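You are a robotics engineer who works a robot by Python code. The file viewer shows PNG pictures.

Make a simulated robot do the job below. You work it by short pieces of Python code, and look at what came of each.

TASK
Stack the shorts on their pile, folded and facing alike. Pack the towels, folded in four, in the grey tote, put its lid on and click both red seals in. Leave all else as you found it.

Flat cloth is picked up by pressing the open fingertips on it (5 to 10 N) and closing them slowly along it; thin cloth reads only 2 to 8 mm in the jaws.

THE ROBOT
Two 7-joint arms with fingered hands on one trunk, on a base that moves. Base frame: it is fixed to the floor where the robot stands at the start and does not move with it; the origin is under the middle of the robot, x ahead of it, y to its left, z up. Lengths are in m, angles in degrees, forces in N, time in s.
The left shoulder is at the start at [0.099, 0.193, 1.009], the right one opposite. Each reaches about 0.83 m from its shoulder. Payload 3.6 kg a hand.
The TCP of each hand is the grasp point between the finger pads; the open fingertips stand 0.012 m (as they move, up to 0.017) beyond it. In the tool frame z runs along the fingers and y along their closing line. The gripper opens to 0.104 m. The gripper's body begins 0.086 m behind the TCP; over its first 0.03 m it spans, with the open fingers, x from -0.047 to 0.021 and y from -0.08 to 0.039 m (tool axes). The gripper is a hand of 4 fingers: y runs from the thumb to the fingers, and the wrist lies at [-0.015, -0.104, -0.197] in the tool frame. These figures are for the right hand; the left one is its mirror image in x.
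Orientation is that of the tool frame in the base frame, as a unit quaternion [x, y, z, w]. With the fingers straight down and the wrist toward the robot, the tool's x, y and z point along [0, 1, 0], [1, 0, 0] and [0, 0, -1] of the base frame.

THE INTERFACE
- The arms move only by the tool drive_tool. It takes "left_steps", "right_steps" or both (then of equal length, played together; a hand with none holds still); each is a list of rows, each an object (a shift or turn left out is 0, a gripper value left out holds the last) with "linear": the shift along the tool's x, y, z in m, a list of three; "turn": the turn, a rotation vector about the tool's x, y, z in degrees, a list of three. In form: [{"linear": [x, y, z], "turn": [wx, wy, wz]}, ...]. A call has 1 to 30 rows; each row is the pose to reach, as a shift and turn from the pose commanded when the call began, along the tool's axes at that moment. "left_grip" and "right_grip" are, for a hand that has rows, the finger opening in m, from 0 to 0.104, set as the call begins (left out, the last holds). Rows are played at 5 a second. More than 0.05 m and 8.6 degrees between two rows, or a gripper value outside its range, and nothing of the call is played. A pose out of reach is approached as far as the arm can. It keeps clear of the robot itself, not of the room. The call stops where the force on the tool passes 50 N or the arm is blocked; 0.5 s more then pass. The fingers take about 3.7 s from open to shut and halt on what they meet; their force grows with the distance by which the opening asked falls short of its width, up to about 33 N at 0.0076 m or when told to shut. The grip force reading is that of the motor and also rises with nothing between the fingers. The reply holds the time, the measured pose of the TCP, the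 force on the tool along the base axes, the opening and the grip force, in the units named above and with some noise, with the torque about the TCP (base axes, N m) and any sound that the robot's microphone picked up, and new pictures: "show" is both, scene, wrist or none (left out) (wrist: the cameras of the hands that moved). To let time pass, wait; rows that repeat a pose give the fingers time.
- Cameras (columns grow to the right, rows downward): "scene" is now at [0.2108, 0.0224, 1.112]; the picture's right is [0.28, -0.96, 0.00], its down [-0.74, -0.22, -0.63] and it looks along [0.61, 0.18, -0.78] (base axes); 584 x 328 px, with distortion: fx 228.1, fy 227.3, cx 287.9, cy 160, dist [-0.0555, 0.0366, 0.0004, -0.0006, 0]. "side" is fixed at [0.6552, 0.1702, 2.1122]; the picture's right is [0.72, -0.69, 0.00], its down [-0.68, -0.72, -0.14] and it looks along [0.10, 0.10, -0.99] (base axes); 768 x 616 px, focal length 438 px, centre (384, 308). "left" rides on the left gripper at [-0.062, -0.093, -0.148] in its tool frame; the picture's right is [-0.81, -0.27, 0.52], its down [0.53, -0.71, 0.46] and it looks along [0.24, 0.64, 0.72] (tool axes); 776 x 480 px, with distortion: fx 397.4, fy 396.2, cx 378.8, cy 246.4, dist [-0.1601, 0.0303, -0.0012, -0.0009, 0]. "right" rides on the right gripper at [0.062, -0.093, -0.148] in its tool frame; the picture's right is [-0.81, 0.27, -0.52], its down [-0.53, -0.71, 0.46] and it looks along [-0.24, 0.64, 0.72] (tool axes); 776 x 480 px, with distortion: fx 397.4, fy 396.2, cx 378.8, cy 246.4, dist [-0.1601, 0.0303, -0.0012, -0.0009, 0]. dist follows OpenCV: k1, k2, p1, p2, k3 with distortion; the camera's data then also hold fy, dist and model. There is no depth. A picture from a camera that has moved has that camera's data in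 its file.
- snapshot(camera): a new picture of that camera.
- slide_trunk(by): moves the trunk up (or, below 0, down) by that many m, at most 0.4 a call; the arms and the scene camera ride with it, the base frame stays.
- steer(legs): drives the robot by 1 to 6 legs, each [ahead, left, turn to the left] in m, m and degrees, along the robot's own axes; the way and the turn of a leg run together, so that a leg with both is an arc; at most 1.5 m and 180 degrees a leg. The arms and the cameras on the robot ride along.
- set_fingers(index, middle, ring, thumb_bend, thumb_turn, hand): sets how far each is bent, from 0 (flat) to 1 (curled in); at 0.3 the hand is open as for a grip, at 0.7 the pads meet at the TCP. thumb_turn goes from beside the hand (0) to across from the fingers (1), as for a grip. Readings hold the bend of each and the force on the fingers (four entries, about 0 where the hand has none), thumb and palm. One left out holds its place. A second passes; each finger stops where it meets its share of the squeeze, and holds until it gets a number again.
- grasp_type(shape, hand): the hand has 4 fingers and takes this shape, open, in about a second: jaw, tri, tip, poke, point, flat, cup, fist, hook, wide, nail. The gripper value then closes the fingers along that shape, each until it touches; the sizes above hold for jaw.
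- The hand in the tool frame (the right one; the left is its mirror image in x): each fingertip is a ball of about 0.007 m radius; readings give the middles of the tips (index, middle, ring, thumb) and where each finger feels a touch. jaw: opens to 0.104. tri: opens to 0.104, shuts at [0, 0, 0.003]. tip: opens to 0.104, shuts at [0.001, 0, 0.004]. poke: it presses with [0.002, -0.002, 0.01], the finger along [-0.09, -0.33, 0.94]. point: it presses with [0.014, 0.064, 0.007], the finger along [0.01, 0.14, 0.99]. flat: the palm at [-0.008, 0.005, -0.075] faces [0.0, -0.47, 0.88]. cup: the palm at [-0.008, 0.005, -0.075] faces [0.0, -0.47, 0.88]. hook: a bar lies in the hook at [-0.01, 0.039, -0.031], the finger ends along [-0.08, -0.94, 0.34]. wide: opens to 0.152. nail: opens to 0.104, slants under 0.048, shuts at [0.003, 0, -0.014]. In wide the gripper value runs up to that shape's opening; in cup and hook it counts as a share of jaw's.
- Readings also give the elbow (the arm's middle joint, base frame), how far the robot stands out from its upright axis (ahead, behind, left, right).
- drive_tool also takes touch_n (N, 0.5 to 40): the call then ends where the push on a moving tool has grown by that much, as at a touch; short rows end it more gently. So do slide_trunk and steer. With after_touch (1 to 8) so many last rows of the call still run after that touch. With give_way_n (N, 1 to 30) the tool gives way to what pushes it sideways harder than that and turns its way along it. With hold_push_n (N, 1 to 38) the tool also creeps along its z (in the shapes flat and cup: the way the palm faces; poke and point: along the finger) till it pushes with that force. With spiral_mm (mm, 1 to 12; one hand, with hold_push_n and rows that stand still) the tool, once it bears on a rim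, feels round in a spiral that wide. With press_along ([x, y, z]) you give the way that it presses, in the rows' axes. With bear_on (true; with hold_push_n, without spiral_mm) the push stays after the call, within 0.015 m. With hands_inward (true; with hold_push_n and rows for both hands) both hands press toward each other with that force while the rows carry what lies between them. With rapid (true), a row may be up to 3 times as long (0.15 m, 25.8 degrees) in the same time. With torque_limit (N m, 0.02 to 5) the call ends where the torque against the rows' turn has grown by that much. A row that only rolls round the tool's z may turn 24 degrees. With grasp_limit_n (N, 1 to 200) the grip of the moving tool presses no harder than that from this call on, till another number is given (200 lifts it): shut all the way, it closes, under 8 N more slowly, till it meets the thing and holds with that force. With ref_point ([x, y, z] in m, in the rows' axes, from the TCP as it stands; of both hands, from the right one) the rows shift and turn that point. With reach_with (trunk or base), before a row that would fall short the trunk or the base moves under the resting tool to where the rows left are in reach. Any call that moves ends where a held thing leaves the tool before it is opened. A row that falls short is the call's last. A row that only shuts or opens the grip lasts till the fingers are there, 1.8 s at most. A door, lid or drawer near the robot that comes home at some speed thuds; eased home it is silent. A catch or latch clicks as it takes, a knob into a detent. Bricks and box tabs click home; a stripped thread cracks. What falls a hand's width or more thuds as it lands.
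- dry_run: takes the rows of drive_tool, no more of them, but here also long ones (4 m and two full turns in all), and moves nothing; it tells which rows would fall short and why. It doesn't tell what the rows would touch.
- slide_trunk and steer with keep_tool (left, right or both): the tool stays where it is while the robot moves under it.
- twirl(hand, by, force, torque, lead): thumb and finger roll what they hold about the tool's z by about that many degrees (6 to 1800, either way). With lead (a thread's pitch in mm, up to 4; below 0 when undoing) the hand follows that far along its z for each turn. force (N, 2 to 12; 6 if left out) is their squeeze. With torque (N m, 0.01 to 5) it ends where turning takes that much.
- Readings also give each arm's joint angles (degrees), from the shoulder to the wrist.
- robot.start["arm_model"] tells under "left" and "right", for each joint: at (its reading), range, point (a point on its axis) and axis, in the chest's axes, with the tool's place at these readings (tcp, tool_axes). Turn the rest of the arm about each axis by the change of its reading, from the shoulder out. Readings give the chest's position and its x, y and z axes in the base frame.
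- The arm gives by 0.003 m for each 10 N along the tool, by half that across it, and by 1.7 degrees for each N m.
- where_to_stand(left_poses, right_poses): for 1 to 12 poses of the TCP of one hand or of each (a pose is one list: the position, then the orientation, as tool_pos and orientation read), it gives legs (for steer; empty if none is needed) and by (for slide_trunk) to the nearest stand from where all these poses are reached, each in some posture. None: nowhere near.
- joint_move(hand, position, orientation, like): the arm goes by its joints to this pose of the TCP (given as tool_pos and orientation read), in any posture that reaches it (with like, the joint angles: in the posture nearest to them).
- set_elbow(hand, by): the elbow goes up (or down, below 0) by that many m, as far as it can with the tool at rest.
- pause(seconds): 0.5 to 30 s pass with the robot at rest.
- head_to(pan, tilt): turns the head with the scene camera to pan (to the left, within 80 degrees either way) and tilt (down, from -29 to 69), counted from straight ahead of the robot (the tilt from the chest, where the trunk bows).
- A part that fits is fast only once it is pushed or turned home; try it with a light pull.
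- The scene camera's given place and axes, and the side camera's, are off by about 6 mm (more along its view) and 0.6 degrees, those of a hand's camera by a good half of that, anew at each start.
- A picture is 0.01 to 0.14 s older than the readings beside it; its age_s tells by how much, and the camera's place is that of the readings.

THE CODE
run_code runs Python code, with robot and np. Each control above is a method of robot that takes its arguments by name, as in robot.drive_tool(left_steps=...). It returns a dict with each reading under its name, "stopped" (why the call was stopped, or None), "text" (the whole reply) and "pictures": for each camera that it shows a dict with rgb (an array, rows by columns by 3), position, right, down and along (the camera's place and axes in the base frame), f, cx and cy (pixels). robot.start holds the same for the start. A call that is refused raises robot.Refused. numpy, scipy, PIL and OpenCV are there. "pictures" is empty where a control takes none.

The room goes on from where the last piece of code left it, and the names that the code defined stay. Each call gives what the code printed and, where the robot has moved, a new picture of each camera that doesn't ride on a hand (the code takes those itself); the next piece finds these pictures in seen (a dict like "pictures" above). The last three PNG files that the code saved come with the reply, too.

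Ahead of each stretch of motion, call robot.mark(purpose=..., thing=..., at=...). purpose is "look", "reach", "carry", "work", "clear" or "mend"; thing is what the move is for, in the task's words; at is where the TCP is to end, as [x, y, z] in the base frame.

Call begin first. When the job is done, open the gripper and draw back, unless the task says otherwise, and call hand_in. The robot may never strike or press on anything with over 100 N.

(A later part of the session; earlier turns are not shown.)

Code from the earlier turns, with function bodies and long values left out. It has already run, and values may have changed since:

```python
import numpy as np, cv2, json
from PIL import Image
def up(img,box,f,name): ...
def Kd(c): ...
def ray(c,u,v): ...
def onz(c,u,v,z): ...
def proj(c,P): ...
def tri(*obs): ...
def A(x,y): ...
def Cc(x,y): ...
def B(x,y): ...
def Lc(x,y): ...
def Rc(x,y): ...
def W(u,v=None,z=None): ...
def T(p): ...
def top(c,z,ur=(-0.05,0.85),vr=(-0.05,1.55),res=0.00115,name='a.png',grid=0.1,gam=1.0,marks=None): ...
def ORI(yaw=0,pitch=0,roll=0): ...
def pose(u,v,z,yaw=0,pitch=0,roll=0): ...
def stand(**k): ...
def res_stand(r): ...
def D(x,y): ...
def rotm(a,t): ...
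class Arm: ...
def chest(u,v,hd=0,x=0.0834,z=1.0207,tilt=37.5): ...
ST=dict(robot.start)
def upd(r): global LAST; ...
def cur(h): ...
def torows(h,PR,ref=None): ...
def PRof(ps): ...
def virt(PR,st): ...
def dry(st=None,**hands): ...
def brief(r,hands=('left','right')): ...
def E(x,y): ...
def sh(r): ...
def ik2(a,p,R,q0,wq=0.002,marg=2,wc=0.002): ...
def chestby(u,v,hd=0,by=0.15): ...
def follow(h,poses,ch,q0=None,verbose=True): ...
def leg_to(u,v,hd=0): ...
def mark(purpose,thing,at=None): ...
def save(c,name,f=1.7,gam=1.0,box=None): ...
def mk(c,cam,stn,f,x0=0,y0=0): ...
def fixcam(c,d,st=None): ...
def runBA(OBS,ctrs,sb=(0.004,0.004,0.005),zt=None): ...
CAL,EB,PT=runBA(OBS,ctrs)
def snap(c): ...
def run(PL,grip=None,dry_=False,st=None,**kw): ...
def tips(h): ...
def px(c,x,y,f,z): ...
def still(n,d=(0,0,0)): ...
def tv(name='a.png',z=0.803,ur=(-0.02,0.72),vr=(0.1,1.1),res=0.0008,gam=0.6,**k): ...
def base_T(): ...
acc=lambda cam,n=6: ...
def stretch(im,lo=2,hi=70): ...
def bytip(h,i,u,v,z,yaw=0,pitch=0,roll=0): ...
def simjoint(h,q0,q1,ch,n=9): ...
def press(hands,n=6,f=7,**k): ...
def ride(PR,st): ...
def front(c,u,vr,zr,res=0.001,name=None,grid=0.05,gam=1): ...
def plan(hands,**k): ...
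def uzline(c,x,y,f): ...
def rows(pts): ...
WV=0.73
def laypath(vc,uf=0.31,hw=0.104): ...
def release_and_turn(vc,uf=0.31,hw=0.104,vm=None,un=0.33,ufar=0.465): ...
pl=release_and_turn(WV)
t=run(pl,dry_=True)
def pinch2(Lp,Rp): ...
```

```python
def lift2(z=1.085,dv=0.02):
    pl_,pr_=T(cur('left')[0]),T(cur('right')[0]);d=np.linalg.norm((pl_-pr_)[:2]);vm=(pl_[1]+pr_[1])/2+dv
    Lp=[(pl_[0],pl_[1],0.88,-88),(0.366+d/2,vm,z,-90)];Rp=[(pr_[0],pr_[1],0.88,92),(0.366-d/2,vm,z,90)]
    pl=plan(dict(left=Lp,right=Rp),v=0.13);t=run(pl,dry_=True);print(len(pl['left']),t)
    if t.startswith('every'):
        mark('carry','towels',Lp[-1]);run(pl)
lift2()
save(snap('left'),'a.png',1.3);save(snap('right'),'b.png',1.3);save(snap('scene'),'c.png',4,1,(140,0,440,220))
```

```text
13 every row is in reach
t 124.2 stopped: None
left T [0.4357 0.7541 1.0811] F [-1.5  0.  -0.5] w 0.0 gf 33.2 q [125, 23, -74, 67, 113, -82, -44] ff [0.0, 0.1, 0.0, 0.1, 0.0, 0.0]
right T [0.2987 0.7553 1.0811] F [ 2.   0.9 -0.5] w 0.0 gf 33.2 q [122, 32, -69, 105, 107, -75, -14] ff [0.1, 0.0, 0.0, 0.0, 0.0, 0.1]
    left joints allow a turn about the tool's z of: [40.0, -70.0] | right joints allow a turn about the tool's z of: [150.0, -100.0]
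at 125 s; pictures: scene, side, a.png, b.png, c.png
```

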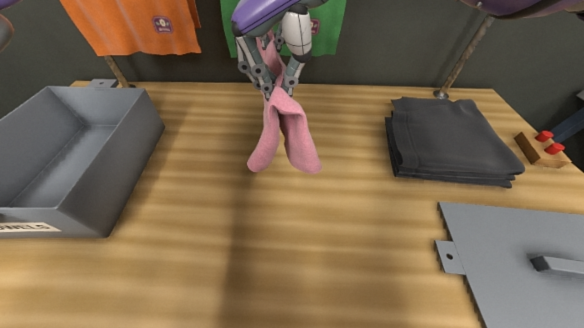

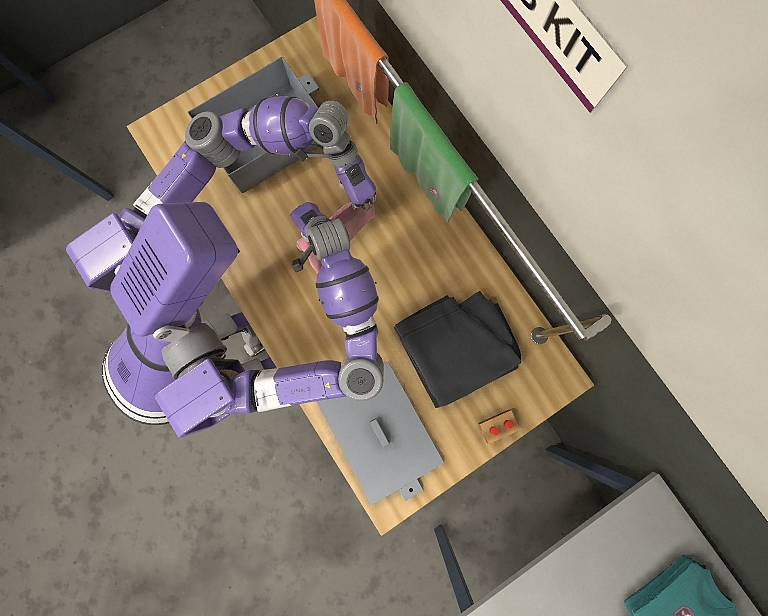

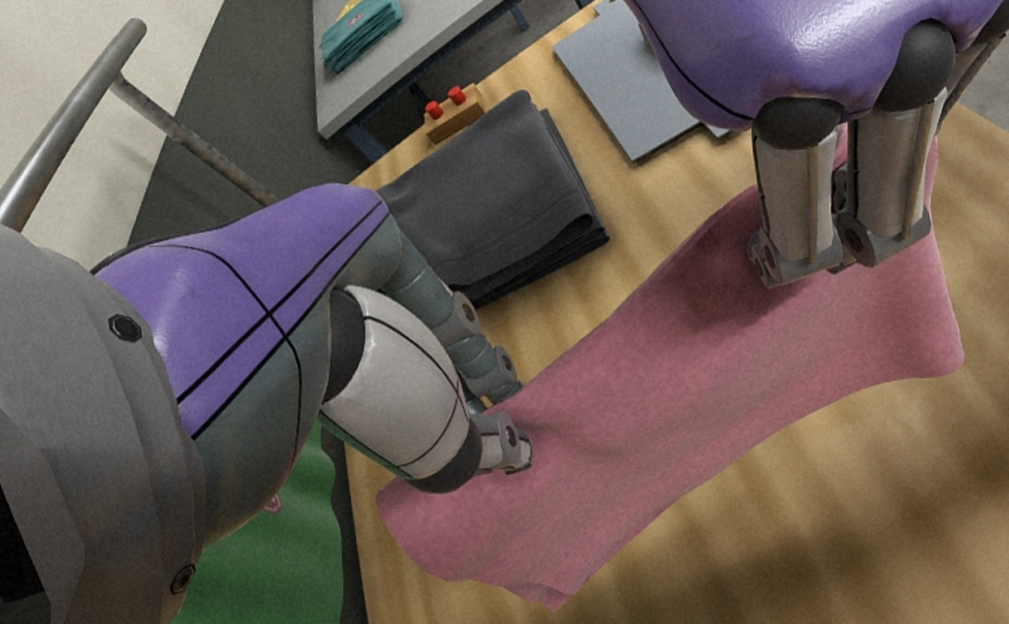

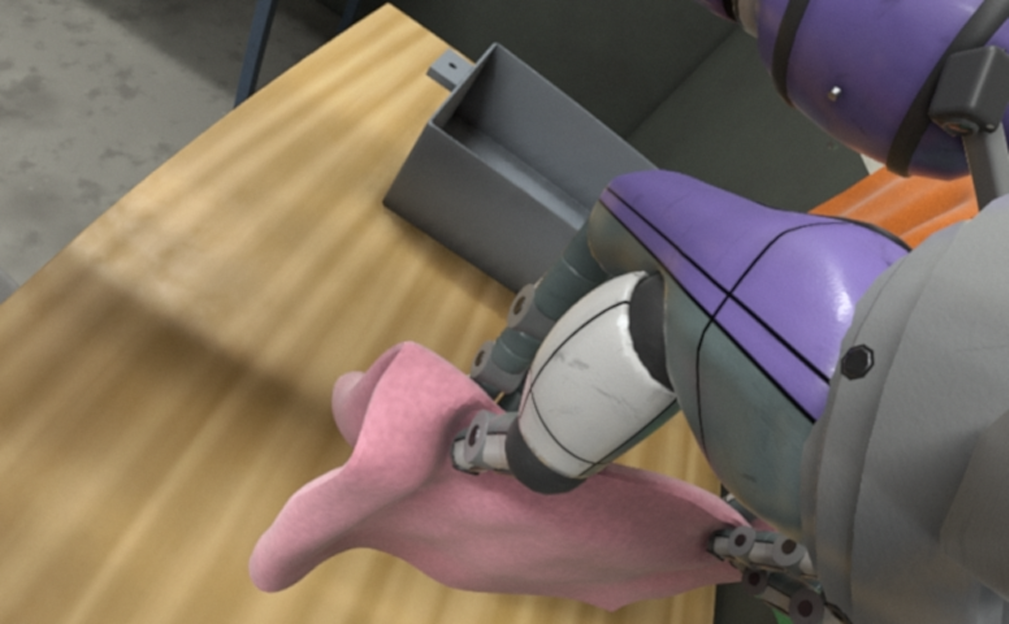

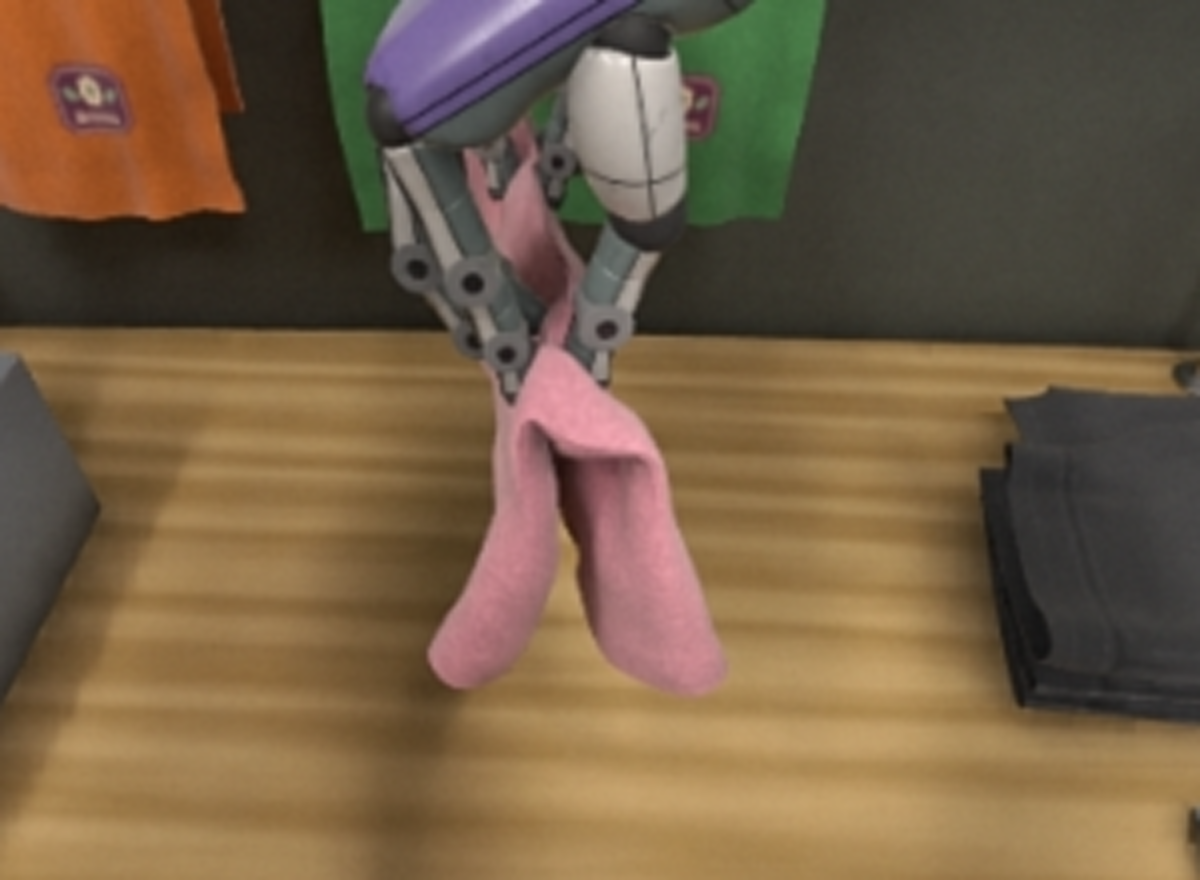

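```python
sc=snap('scene');rc=snap('right');lc=snap('left')
def tr(*obs):
    X,e=tri(*[(c,x0+(x+.5)/f-.5,y0+(y+.5)/f-.5) for c,x,y,f,x0,y0 in obs]);return T(X).round(4),e
print('right corner',tr((sc,700,675,4,140,0),(rc,268,575,1.3,0,0)),'left corner',tr((sc,455,668,4,140,0),(rc,348,385,1.3,0,0),(lc,945,355,1.3,0,0)))
TV=1.13
mark('carry','towels',(0.435,1.25,0.83))
r=upd(robot.steer(legs=[leg_to(-0.125,TV-0.022,0)]));brief(r);print(base_T())
sc=snap('scene');rc=snap('right');lc=snap('left')
def overlay(c,segs,name,f=1.5,col=(255,255,0)):
    im=cv2.resize(c['rgb'],None,fx=f,fy=f,interpolation=cv2.INTER_CUBIC)
    for a,b in segs:
        P=np.linspace(W(a),W(b),14);ok=((P-c['position'])@c['along'])>0.35*np.linalg.norm(P-c['position'],axis=1)
        for p in (proj(c,P[ok]) if ok.any() else []): cv2.circle(im,(int(round((p[0]+.5)*f-.5)),int(round((p[1]+.5)*f-.5))),1,col,-1)
    Image.fromarray(im).save(name)
RIM=[T(PT[k]) for k in('rim nl','rim nr','rim fr','rim fl')];RS=[(RIM[i],RIM[(i+1)%4]) for i in range(4)]
overlay(sc,RS,'a.png',2.3);overlay(lc,RS,'b.png');overlay(rc,RS,'c.png');print(np.round(RIM,4))
```

```text
right corner (array([0.2687, 0.6885, 0.9542]), [0.0003, 0.0003]) left corner (array([0.2614, 0.7895, 0.966 ]), [0.0027, 0.0041, 0.0026])
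t 130.6 stopped: None
left T [0.4467 1.1151 1.0808] F [-1.2 -0.  -0.5] w 0.0 gf 33.5 q [125, 23, -74, 67, 113, -82, -44] ff [0.1, 0.0, 0.1, 0.0, 0.0, 0.0]
right T [0.3099 1.1163 1.0811] F [ 1.8  0.7 -0.4] w 0.0 gf 32.9 q [121, 32, -69, 105, 107, -75, -14] ff [0.1, 0.0, 0.0, 0.1, 0.0, 0.0]
[-0.12433758  1.09797833 -0.25923616]
[[0.2072 1.3286 0.9281]
 [0.2051 1.0927 0.928 ]
 [0.5283 1.0895 0.9283]
 [0.531  1.3249 0.928 ]]
at 131 s; pictures: scene, side, a.png, b.png, c.png
```

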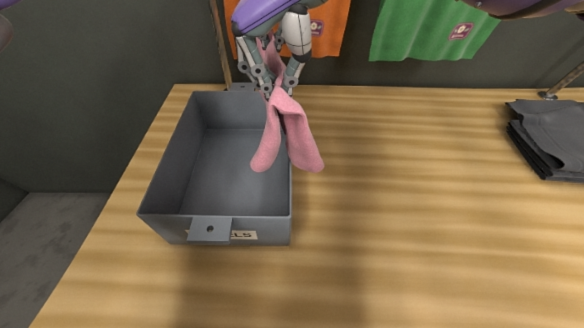

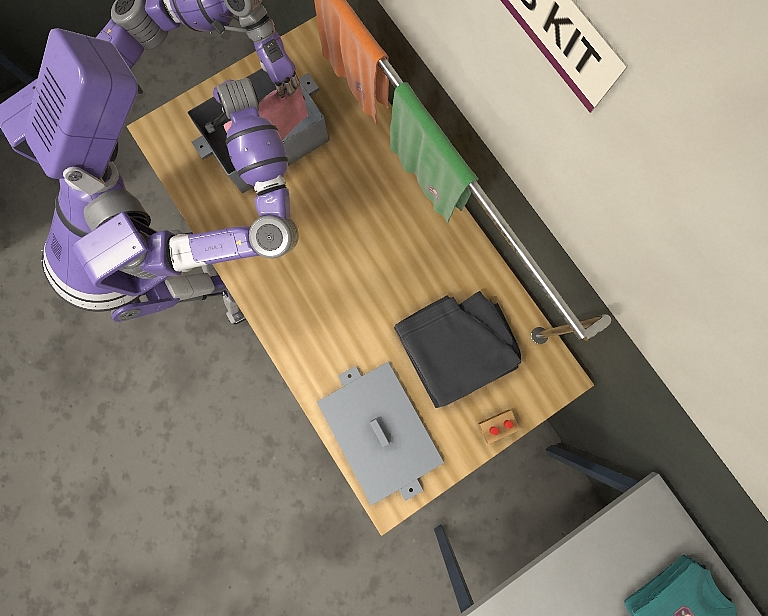

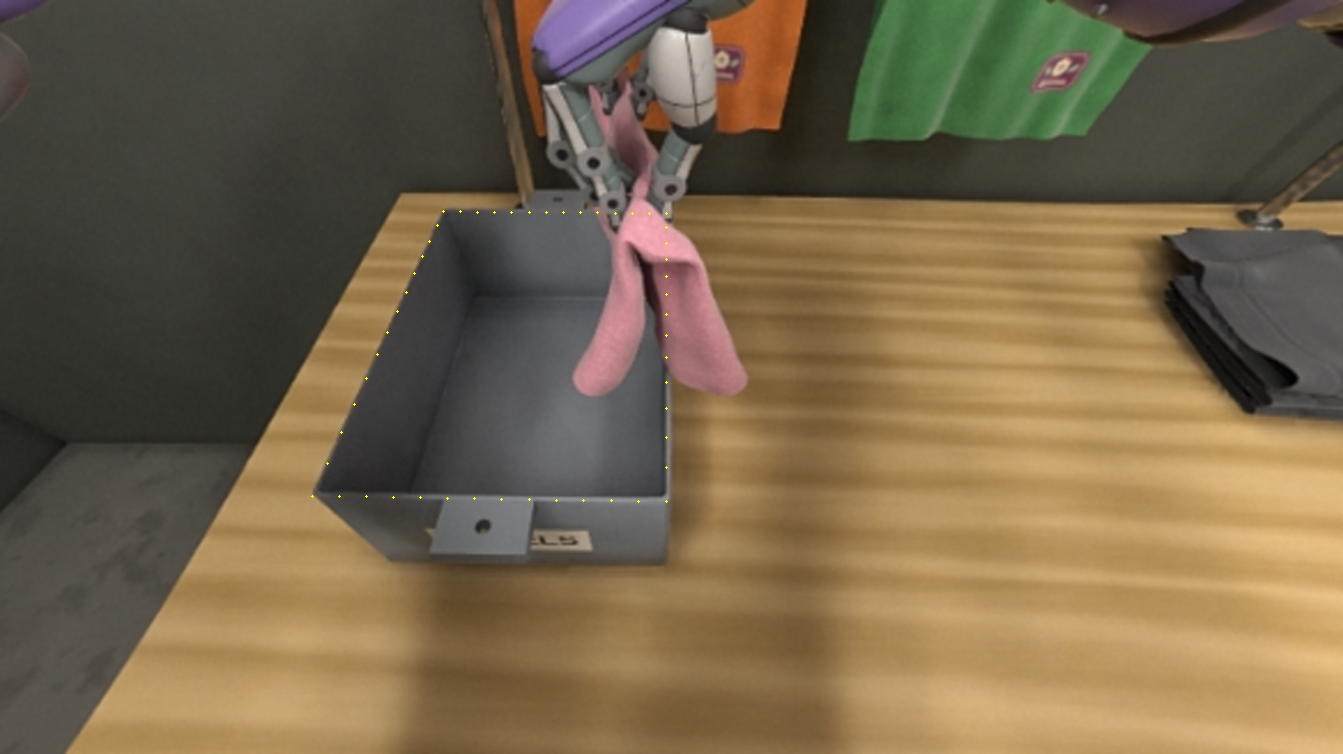

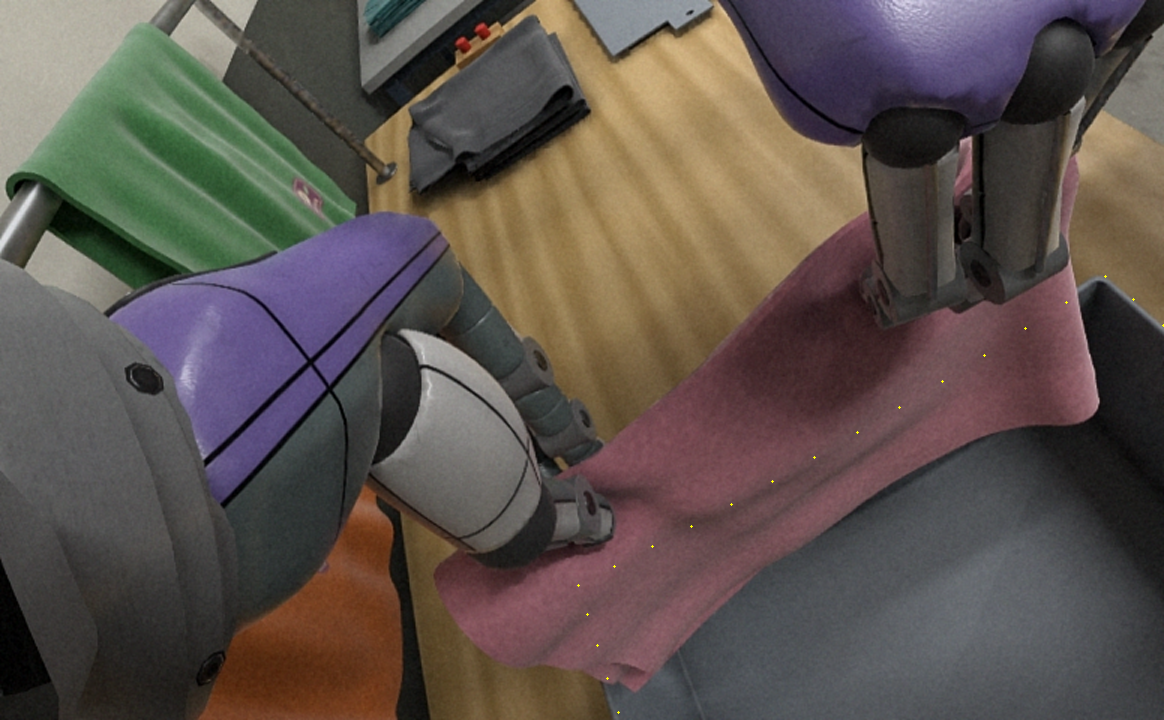

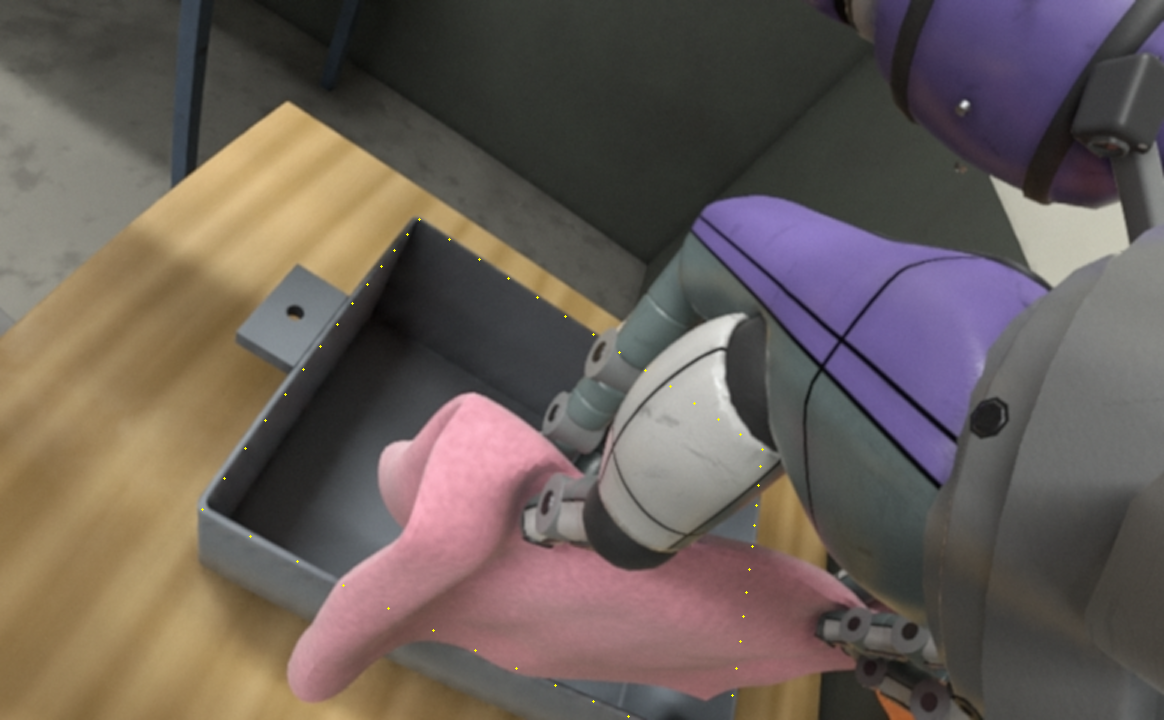

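```python
def twohand(wps,ul,ur):
    return dict(left=[(ul,v,z,-90,pl_) for v,z,pl_,pr_ in wps],right=[(ur,v,z,90,pr_) for v,z,pl_,pr_ in wps])
UL,UR=0.434,0.297
w1=[(1.172,1.07,0,0),(1.172,1.025,4,-4),(1.142,0.965,18,-18),(1.132,0.935,23,-23)]
pl=plan(twohand(w1,UL,UR),v=0.1,w=25);t=run(pl,dry_=True);print(len(pl['left']),t)
w2=[(1.165,0.915,19,-20),(1.21,0.885,6,-13),(1.247,0.836,-12,-5)]
print(sh(dry(**twohand(w1+w2,UL,UR))))
if t.startswith('every'):
    r=run(pl);print(T(ST['left_elbow']),T(ST['right_elbow']))
    save(snap('left'),'a.png',1.3,0.8);save(snap('right'),'b.png',1.3,0.8);save(snap('scene'),'c.png',4.5,0.8,(120,40,380,260))
```

```text
12 every row is in reach
every row is in reach
t 135.5 stopped: None
left T [0.4334 1.1321 0.9355] F [-1.7  0.2 -0.3] w 0.0 gf 32.9 q [96, 37, -65, 78, 121, -62, -64] ff [0.0, 0.0, 0.1, 0.0, 0.0, 0.1]
right T [0.2967 1.1321 0.935 ] F [ 2.1  1.1 -0.3] w 0.0 gf 32.9 q [118, 19, -87, 103, 91, -78, -6] ff [0.0, 0.0, 0.1, 0.0, 0.0, 0.1]
    left joints allow a turn about the tool's z of: [110.0, -40.0] | right joints allow a turn about the tool's z of: [150.0, -100.0]
[0.20040334 1.45490292 1.058     ] [0.2518146  0.82932648 1.145     ]
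at 136 s; pictures: scene, side, a.png, b.png, c.png
```

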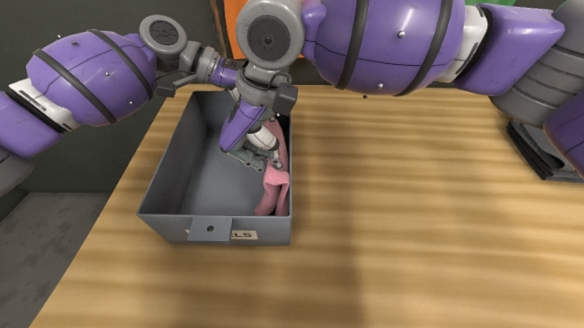

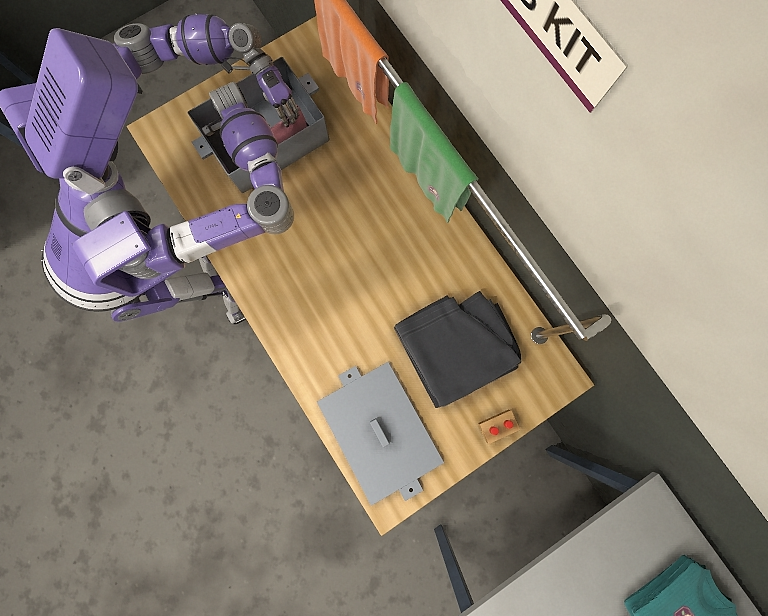

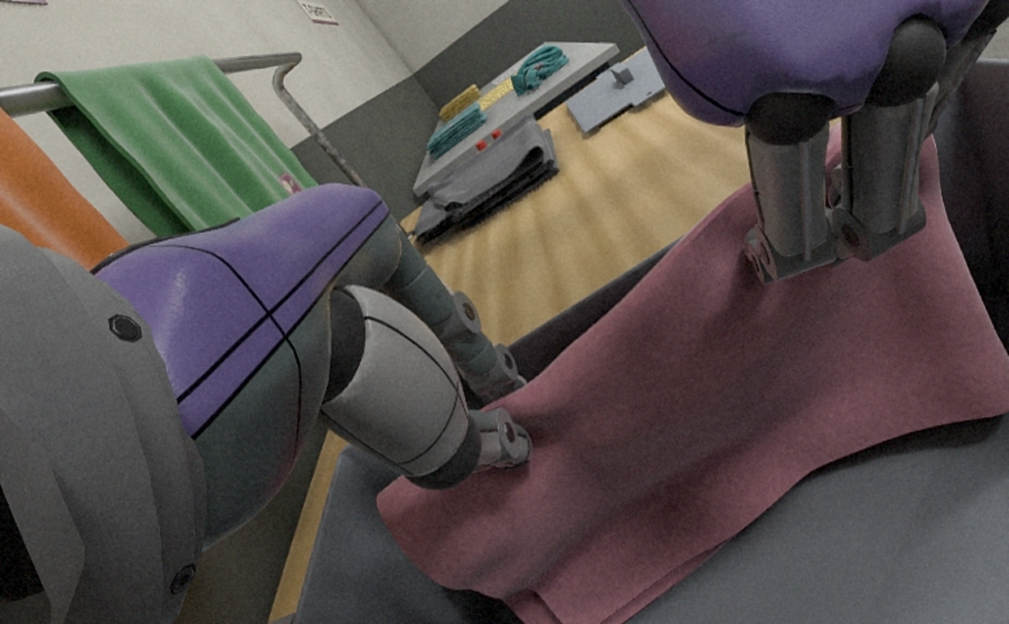

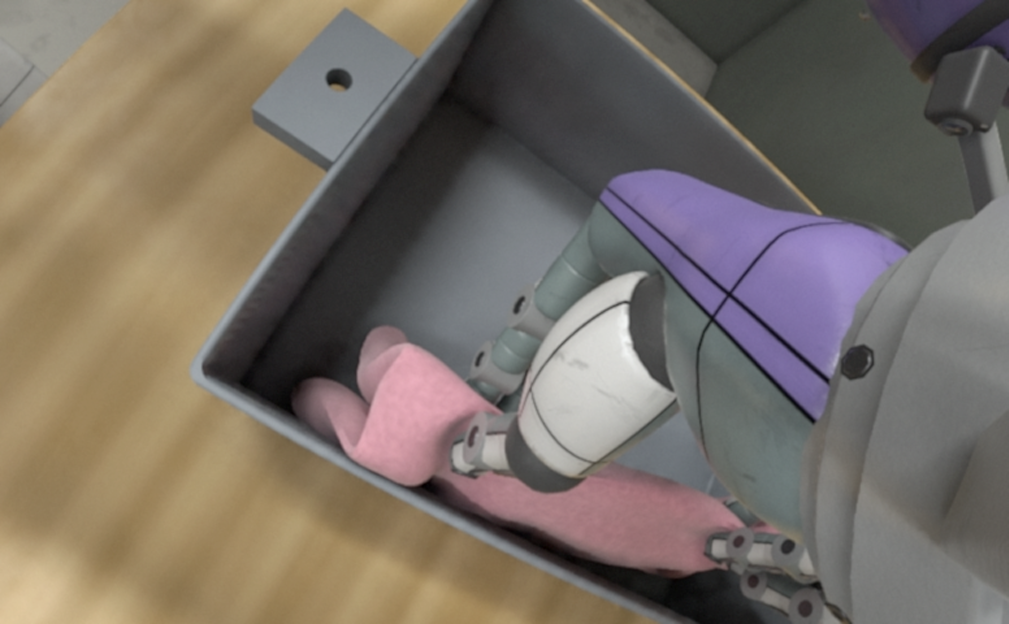

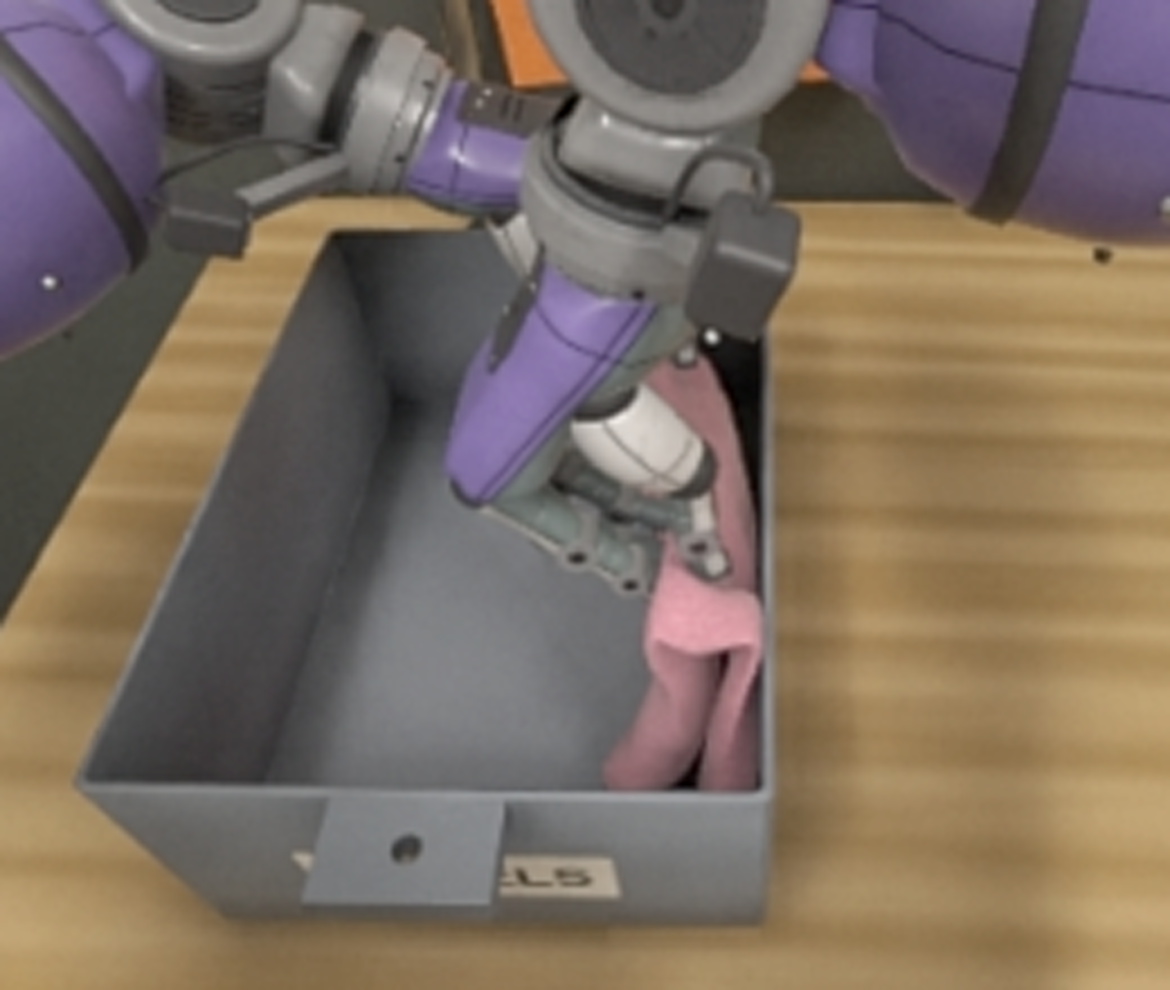

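```python
w2=[(1.17,0.924,19,-20),(1.21,0.905,9,-14),(1.238,0.878,-3,-9)]
pl=plan(twohand(w2,UL,UR),v=0.07,w=20);t=run(pl,dry_=True);print(len(pl['left']),t)
if t.startswith('every'):
    r=run(pl)
    save(snap('left'),'a.png',1.3,0.7);save(snap('right'),'b.png',1.3,0.8);save(snap('scene'),'c.png',4.5,0.8,(120,40,380,260))
```

```text
11 every row is in reach
t 139.1 stopped: None
left T [0.4343 1.2377 0.8777] F [-1.4 -0.5 -0.3] w 0.0 gf 33.0 q [102, 41, -75, 77, 106, -72, -60] ff [0.1, 0.0, 0.0, 0.0, 0.1, 0.1]
right T [0.2976 1.2381 0.8776] F [ 1.8  0.7 -0.1] w 0.0 gf 33.3 q [108, 9, -88, 94, 82, -63, -6] ff [0.1, 0.0, 0.0, 0.0, 0.1, 0.0]
    left joints allow a turn about the tool's z of: [110.0, -50.0] | right joints allow a turn about the tool's z of: [130.0, -70.0]
at 139 s; pictures: scene, side, a.png, b.png, c.png
```

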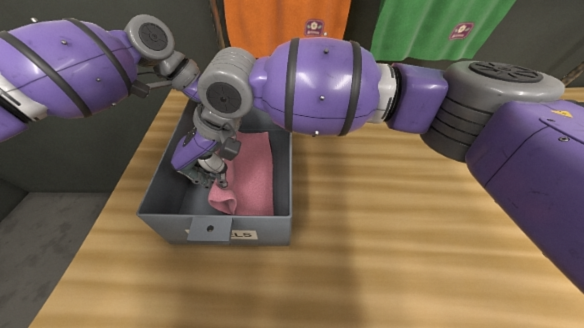

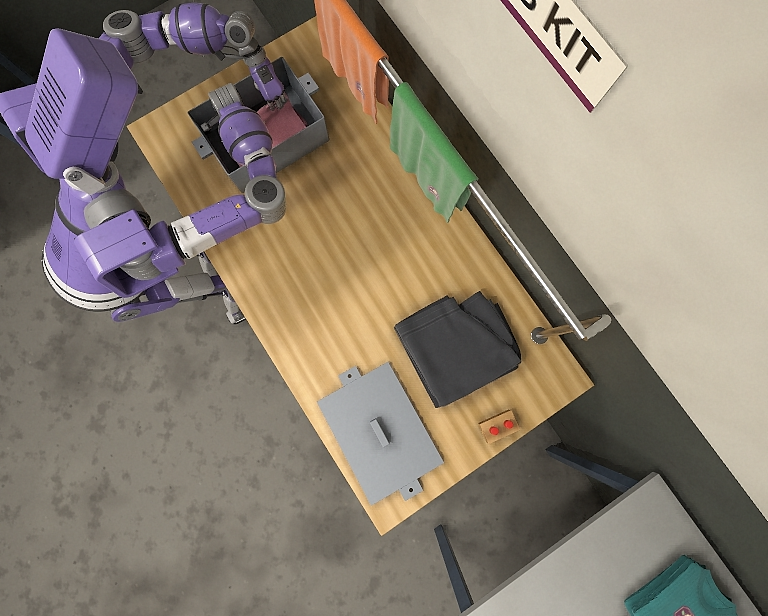

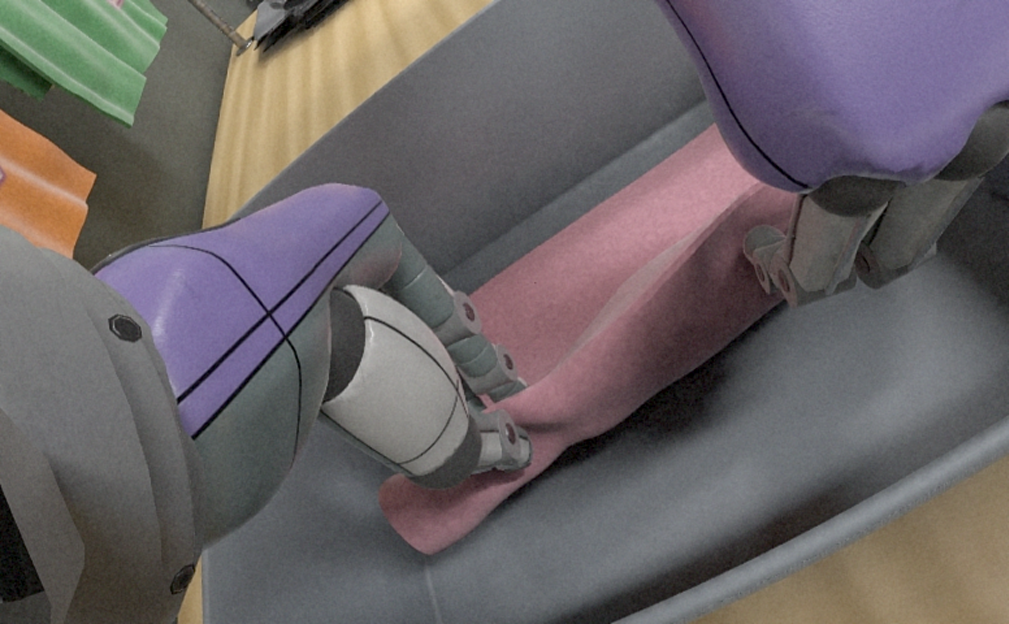

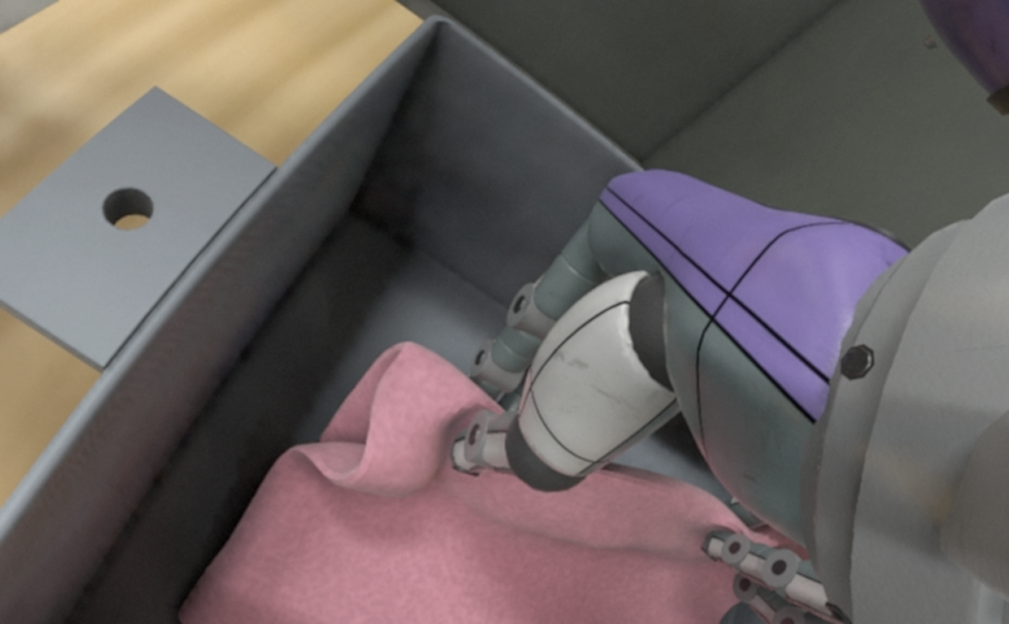

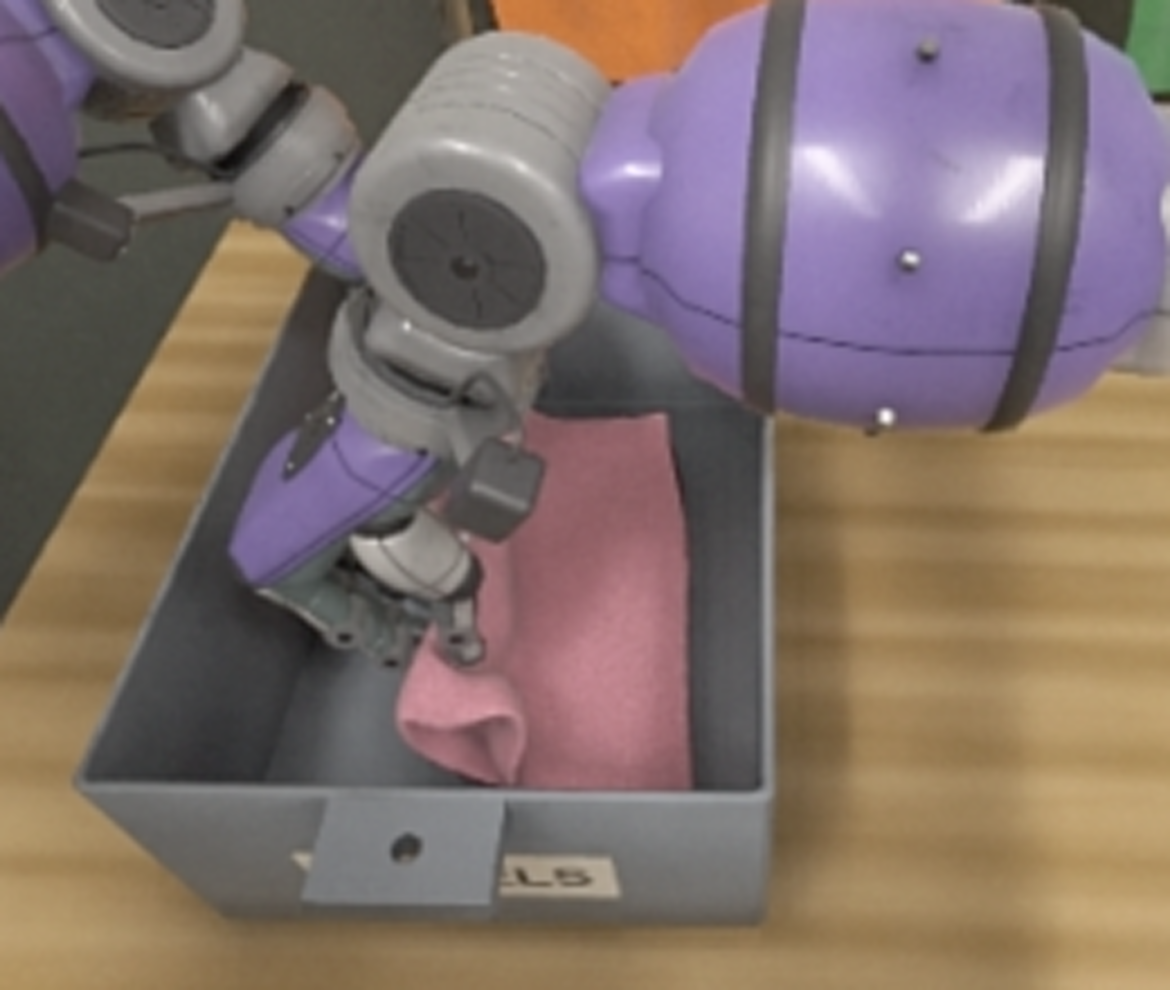

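```python
w3=[(1.247,0.858,-8,-6),(1.251,0.838,-12,-3)]
pl=plan(twohand(w3,UL,UR),v=0.06,w=20);r=run(pl)
save(snap('left'),'a.png',1.3,0.7)
mark('clear','towels',(UL,1.24,0.9))
pl=plan(twohand([(1.249,0.846,-12,-2),(1.24,0.89,-10,0)],UL,UR),n=9,ease=0.9);r=run(pl,grip=dict(left=0.038,right=0.038))
save(snap('right'),'b.png',1.3,0.8);save(snap('scene'),'c.png',4.5,0.8,(120,40,380,260))
```

```text
t 140.6 stopped: None
left T [0.4338 1.2509 0.8381] F [-1.8 -0.   1. ] w 0.0 gf 32.6 q [103, 39, -82, 76, 99, -71, -57] ff [0.1, 0.0, 0.0, 0.0, 0.1, 0.1]
right T [0.2977 1.2516 0.8394] F [3.  1.6 3.2] w 0.0 gf 33.1 q [103, 10, -90, 93, 78, -54, -9] ff [0.0, 0.0, 0.1, 0.0, 0.1, 0.1]
    left joints allow a turn about the tool's z of: [70.0, -50.0] | right joints allow a turn about the tool's z of: [140.0, -70.0]
t 143.0 stopped: None
left T [0.4341 1.2401 0.8893] F [-0.1 -0.1  0.1] w 0.0383 gf 0.1 q [107, 39, -78, 79, 101, -75, -54] ff [0.1, 0.1, 0.1, 0.1, 0.0, 0.1]
right T [0.2963 1.239  0.8882] F [0.7 0.3 0.1] w 0.0382 gf 0.1 q [105, 15, -85, 99, 82, -56, -9] ff [0.0, 0.0, 0.0, 0.0, 0.0, 0.0]
    left joints allow a turn about the tool's z of: [110.0, -60.0] | right joints allow a turn about the tool's z of: [140.0, -80.0]
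at 143 s; pictures: scene, side, a.png, b.png, c.png
```

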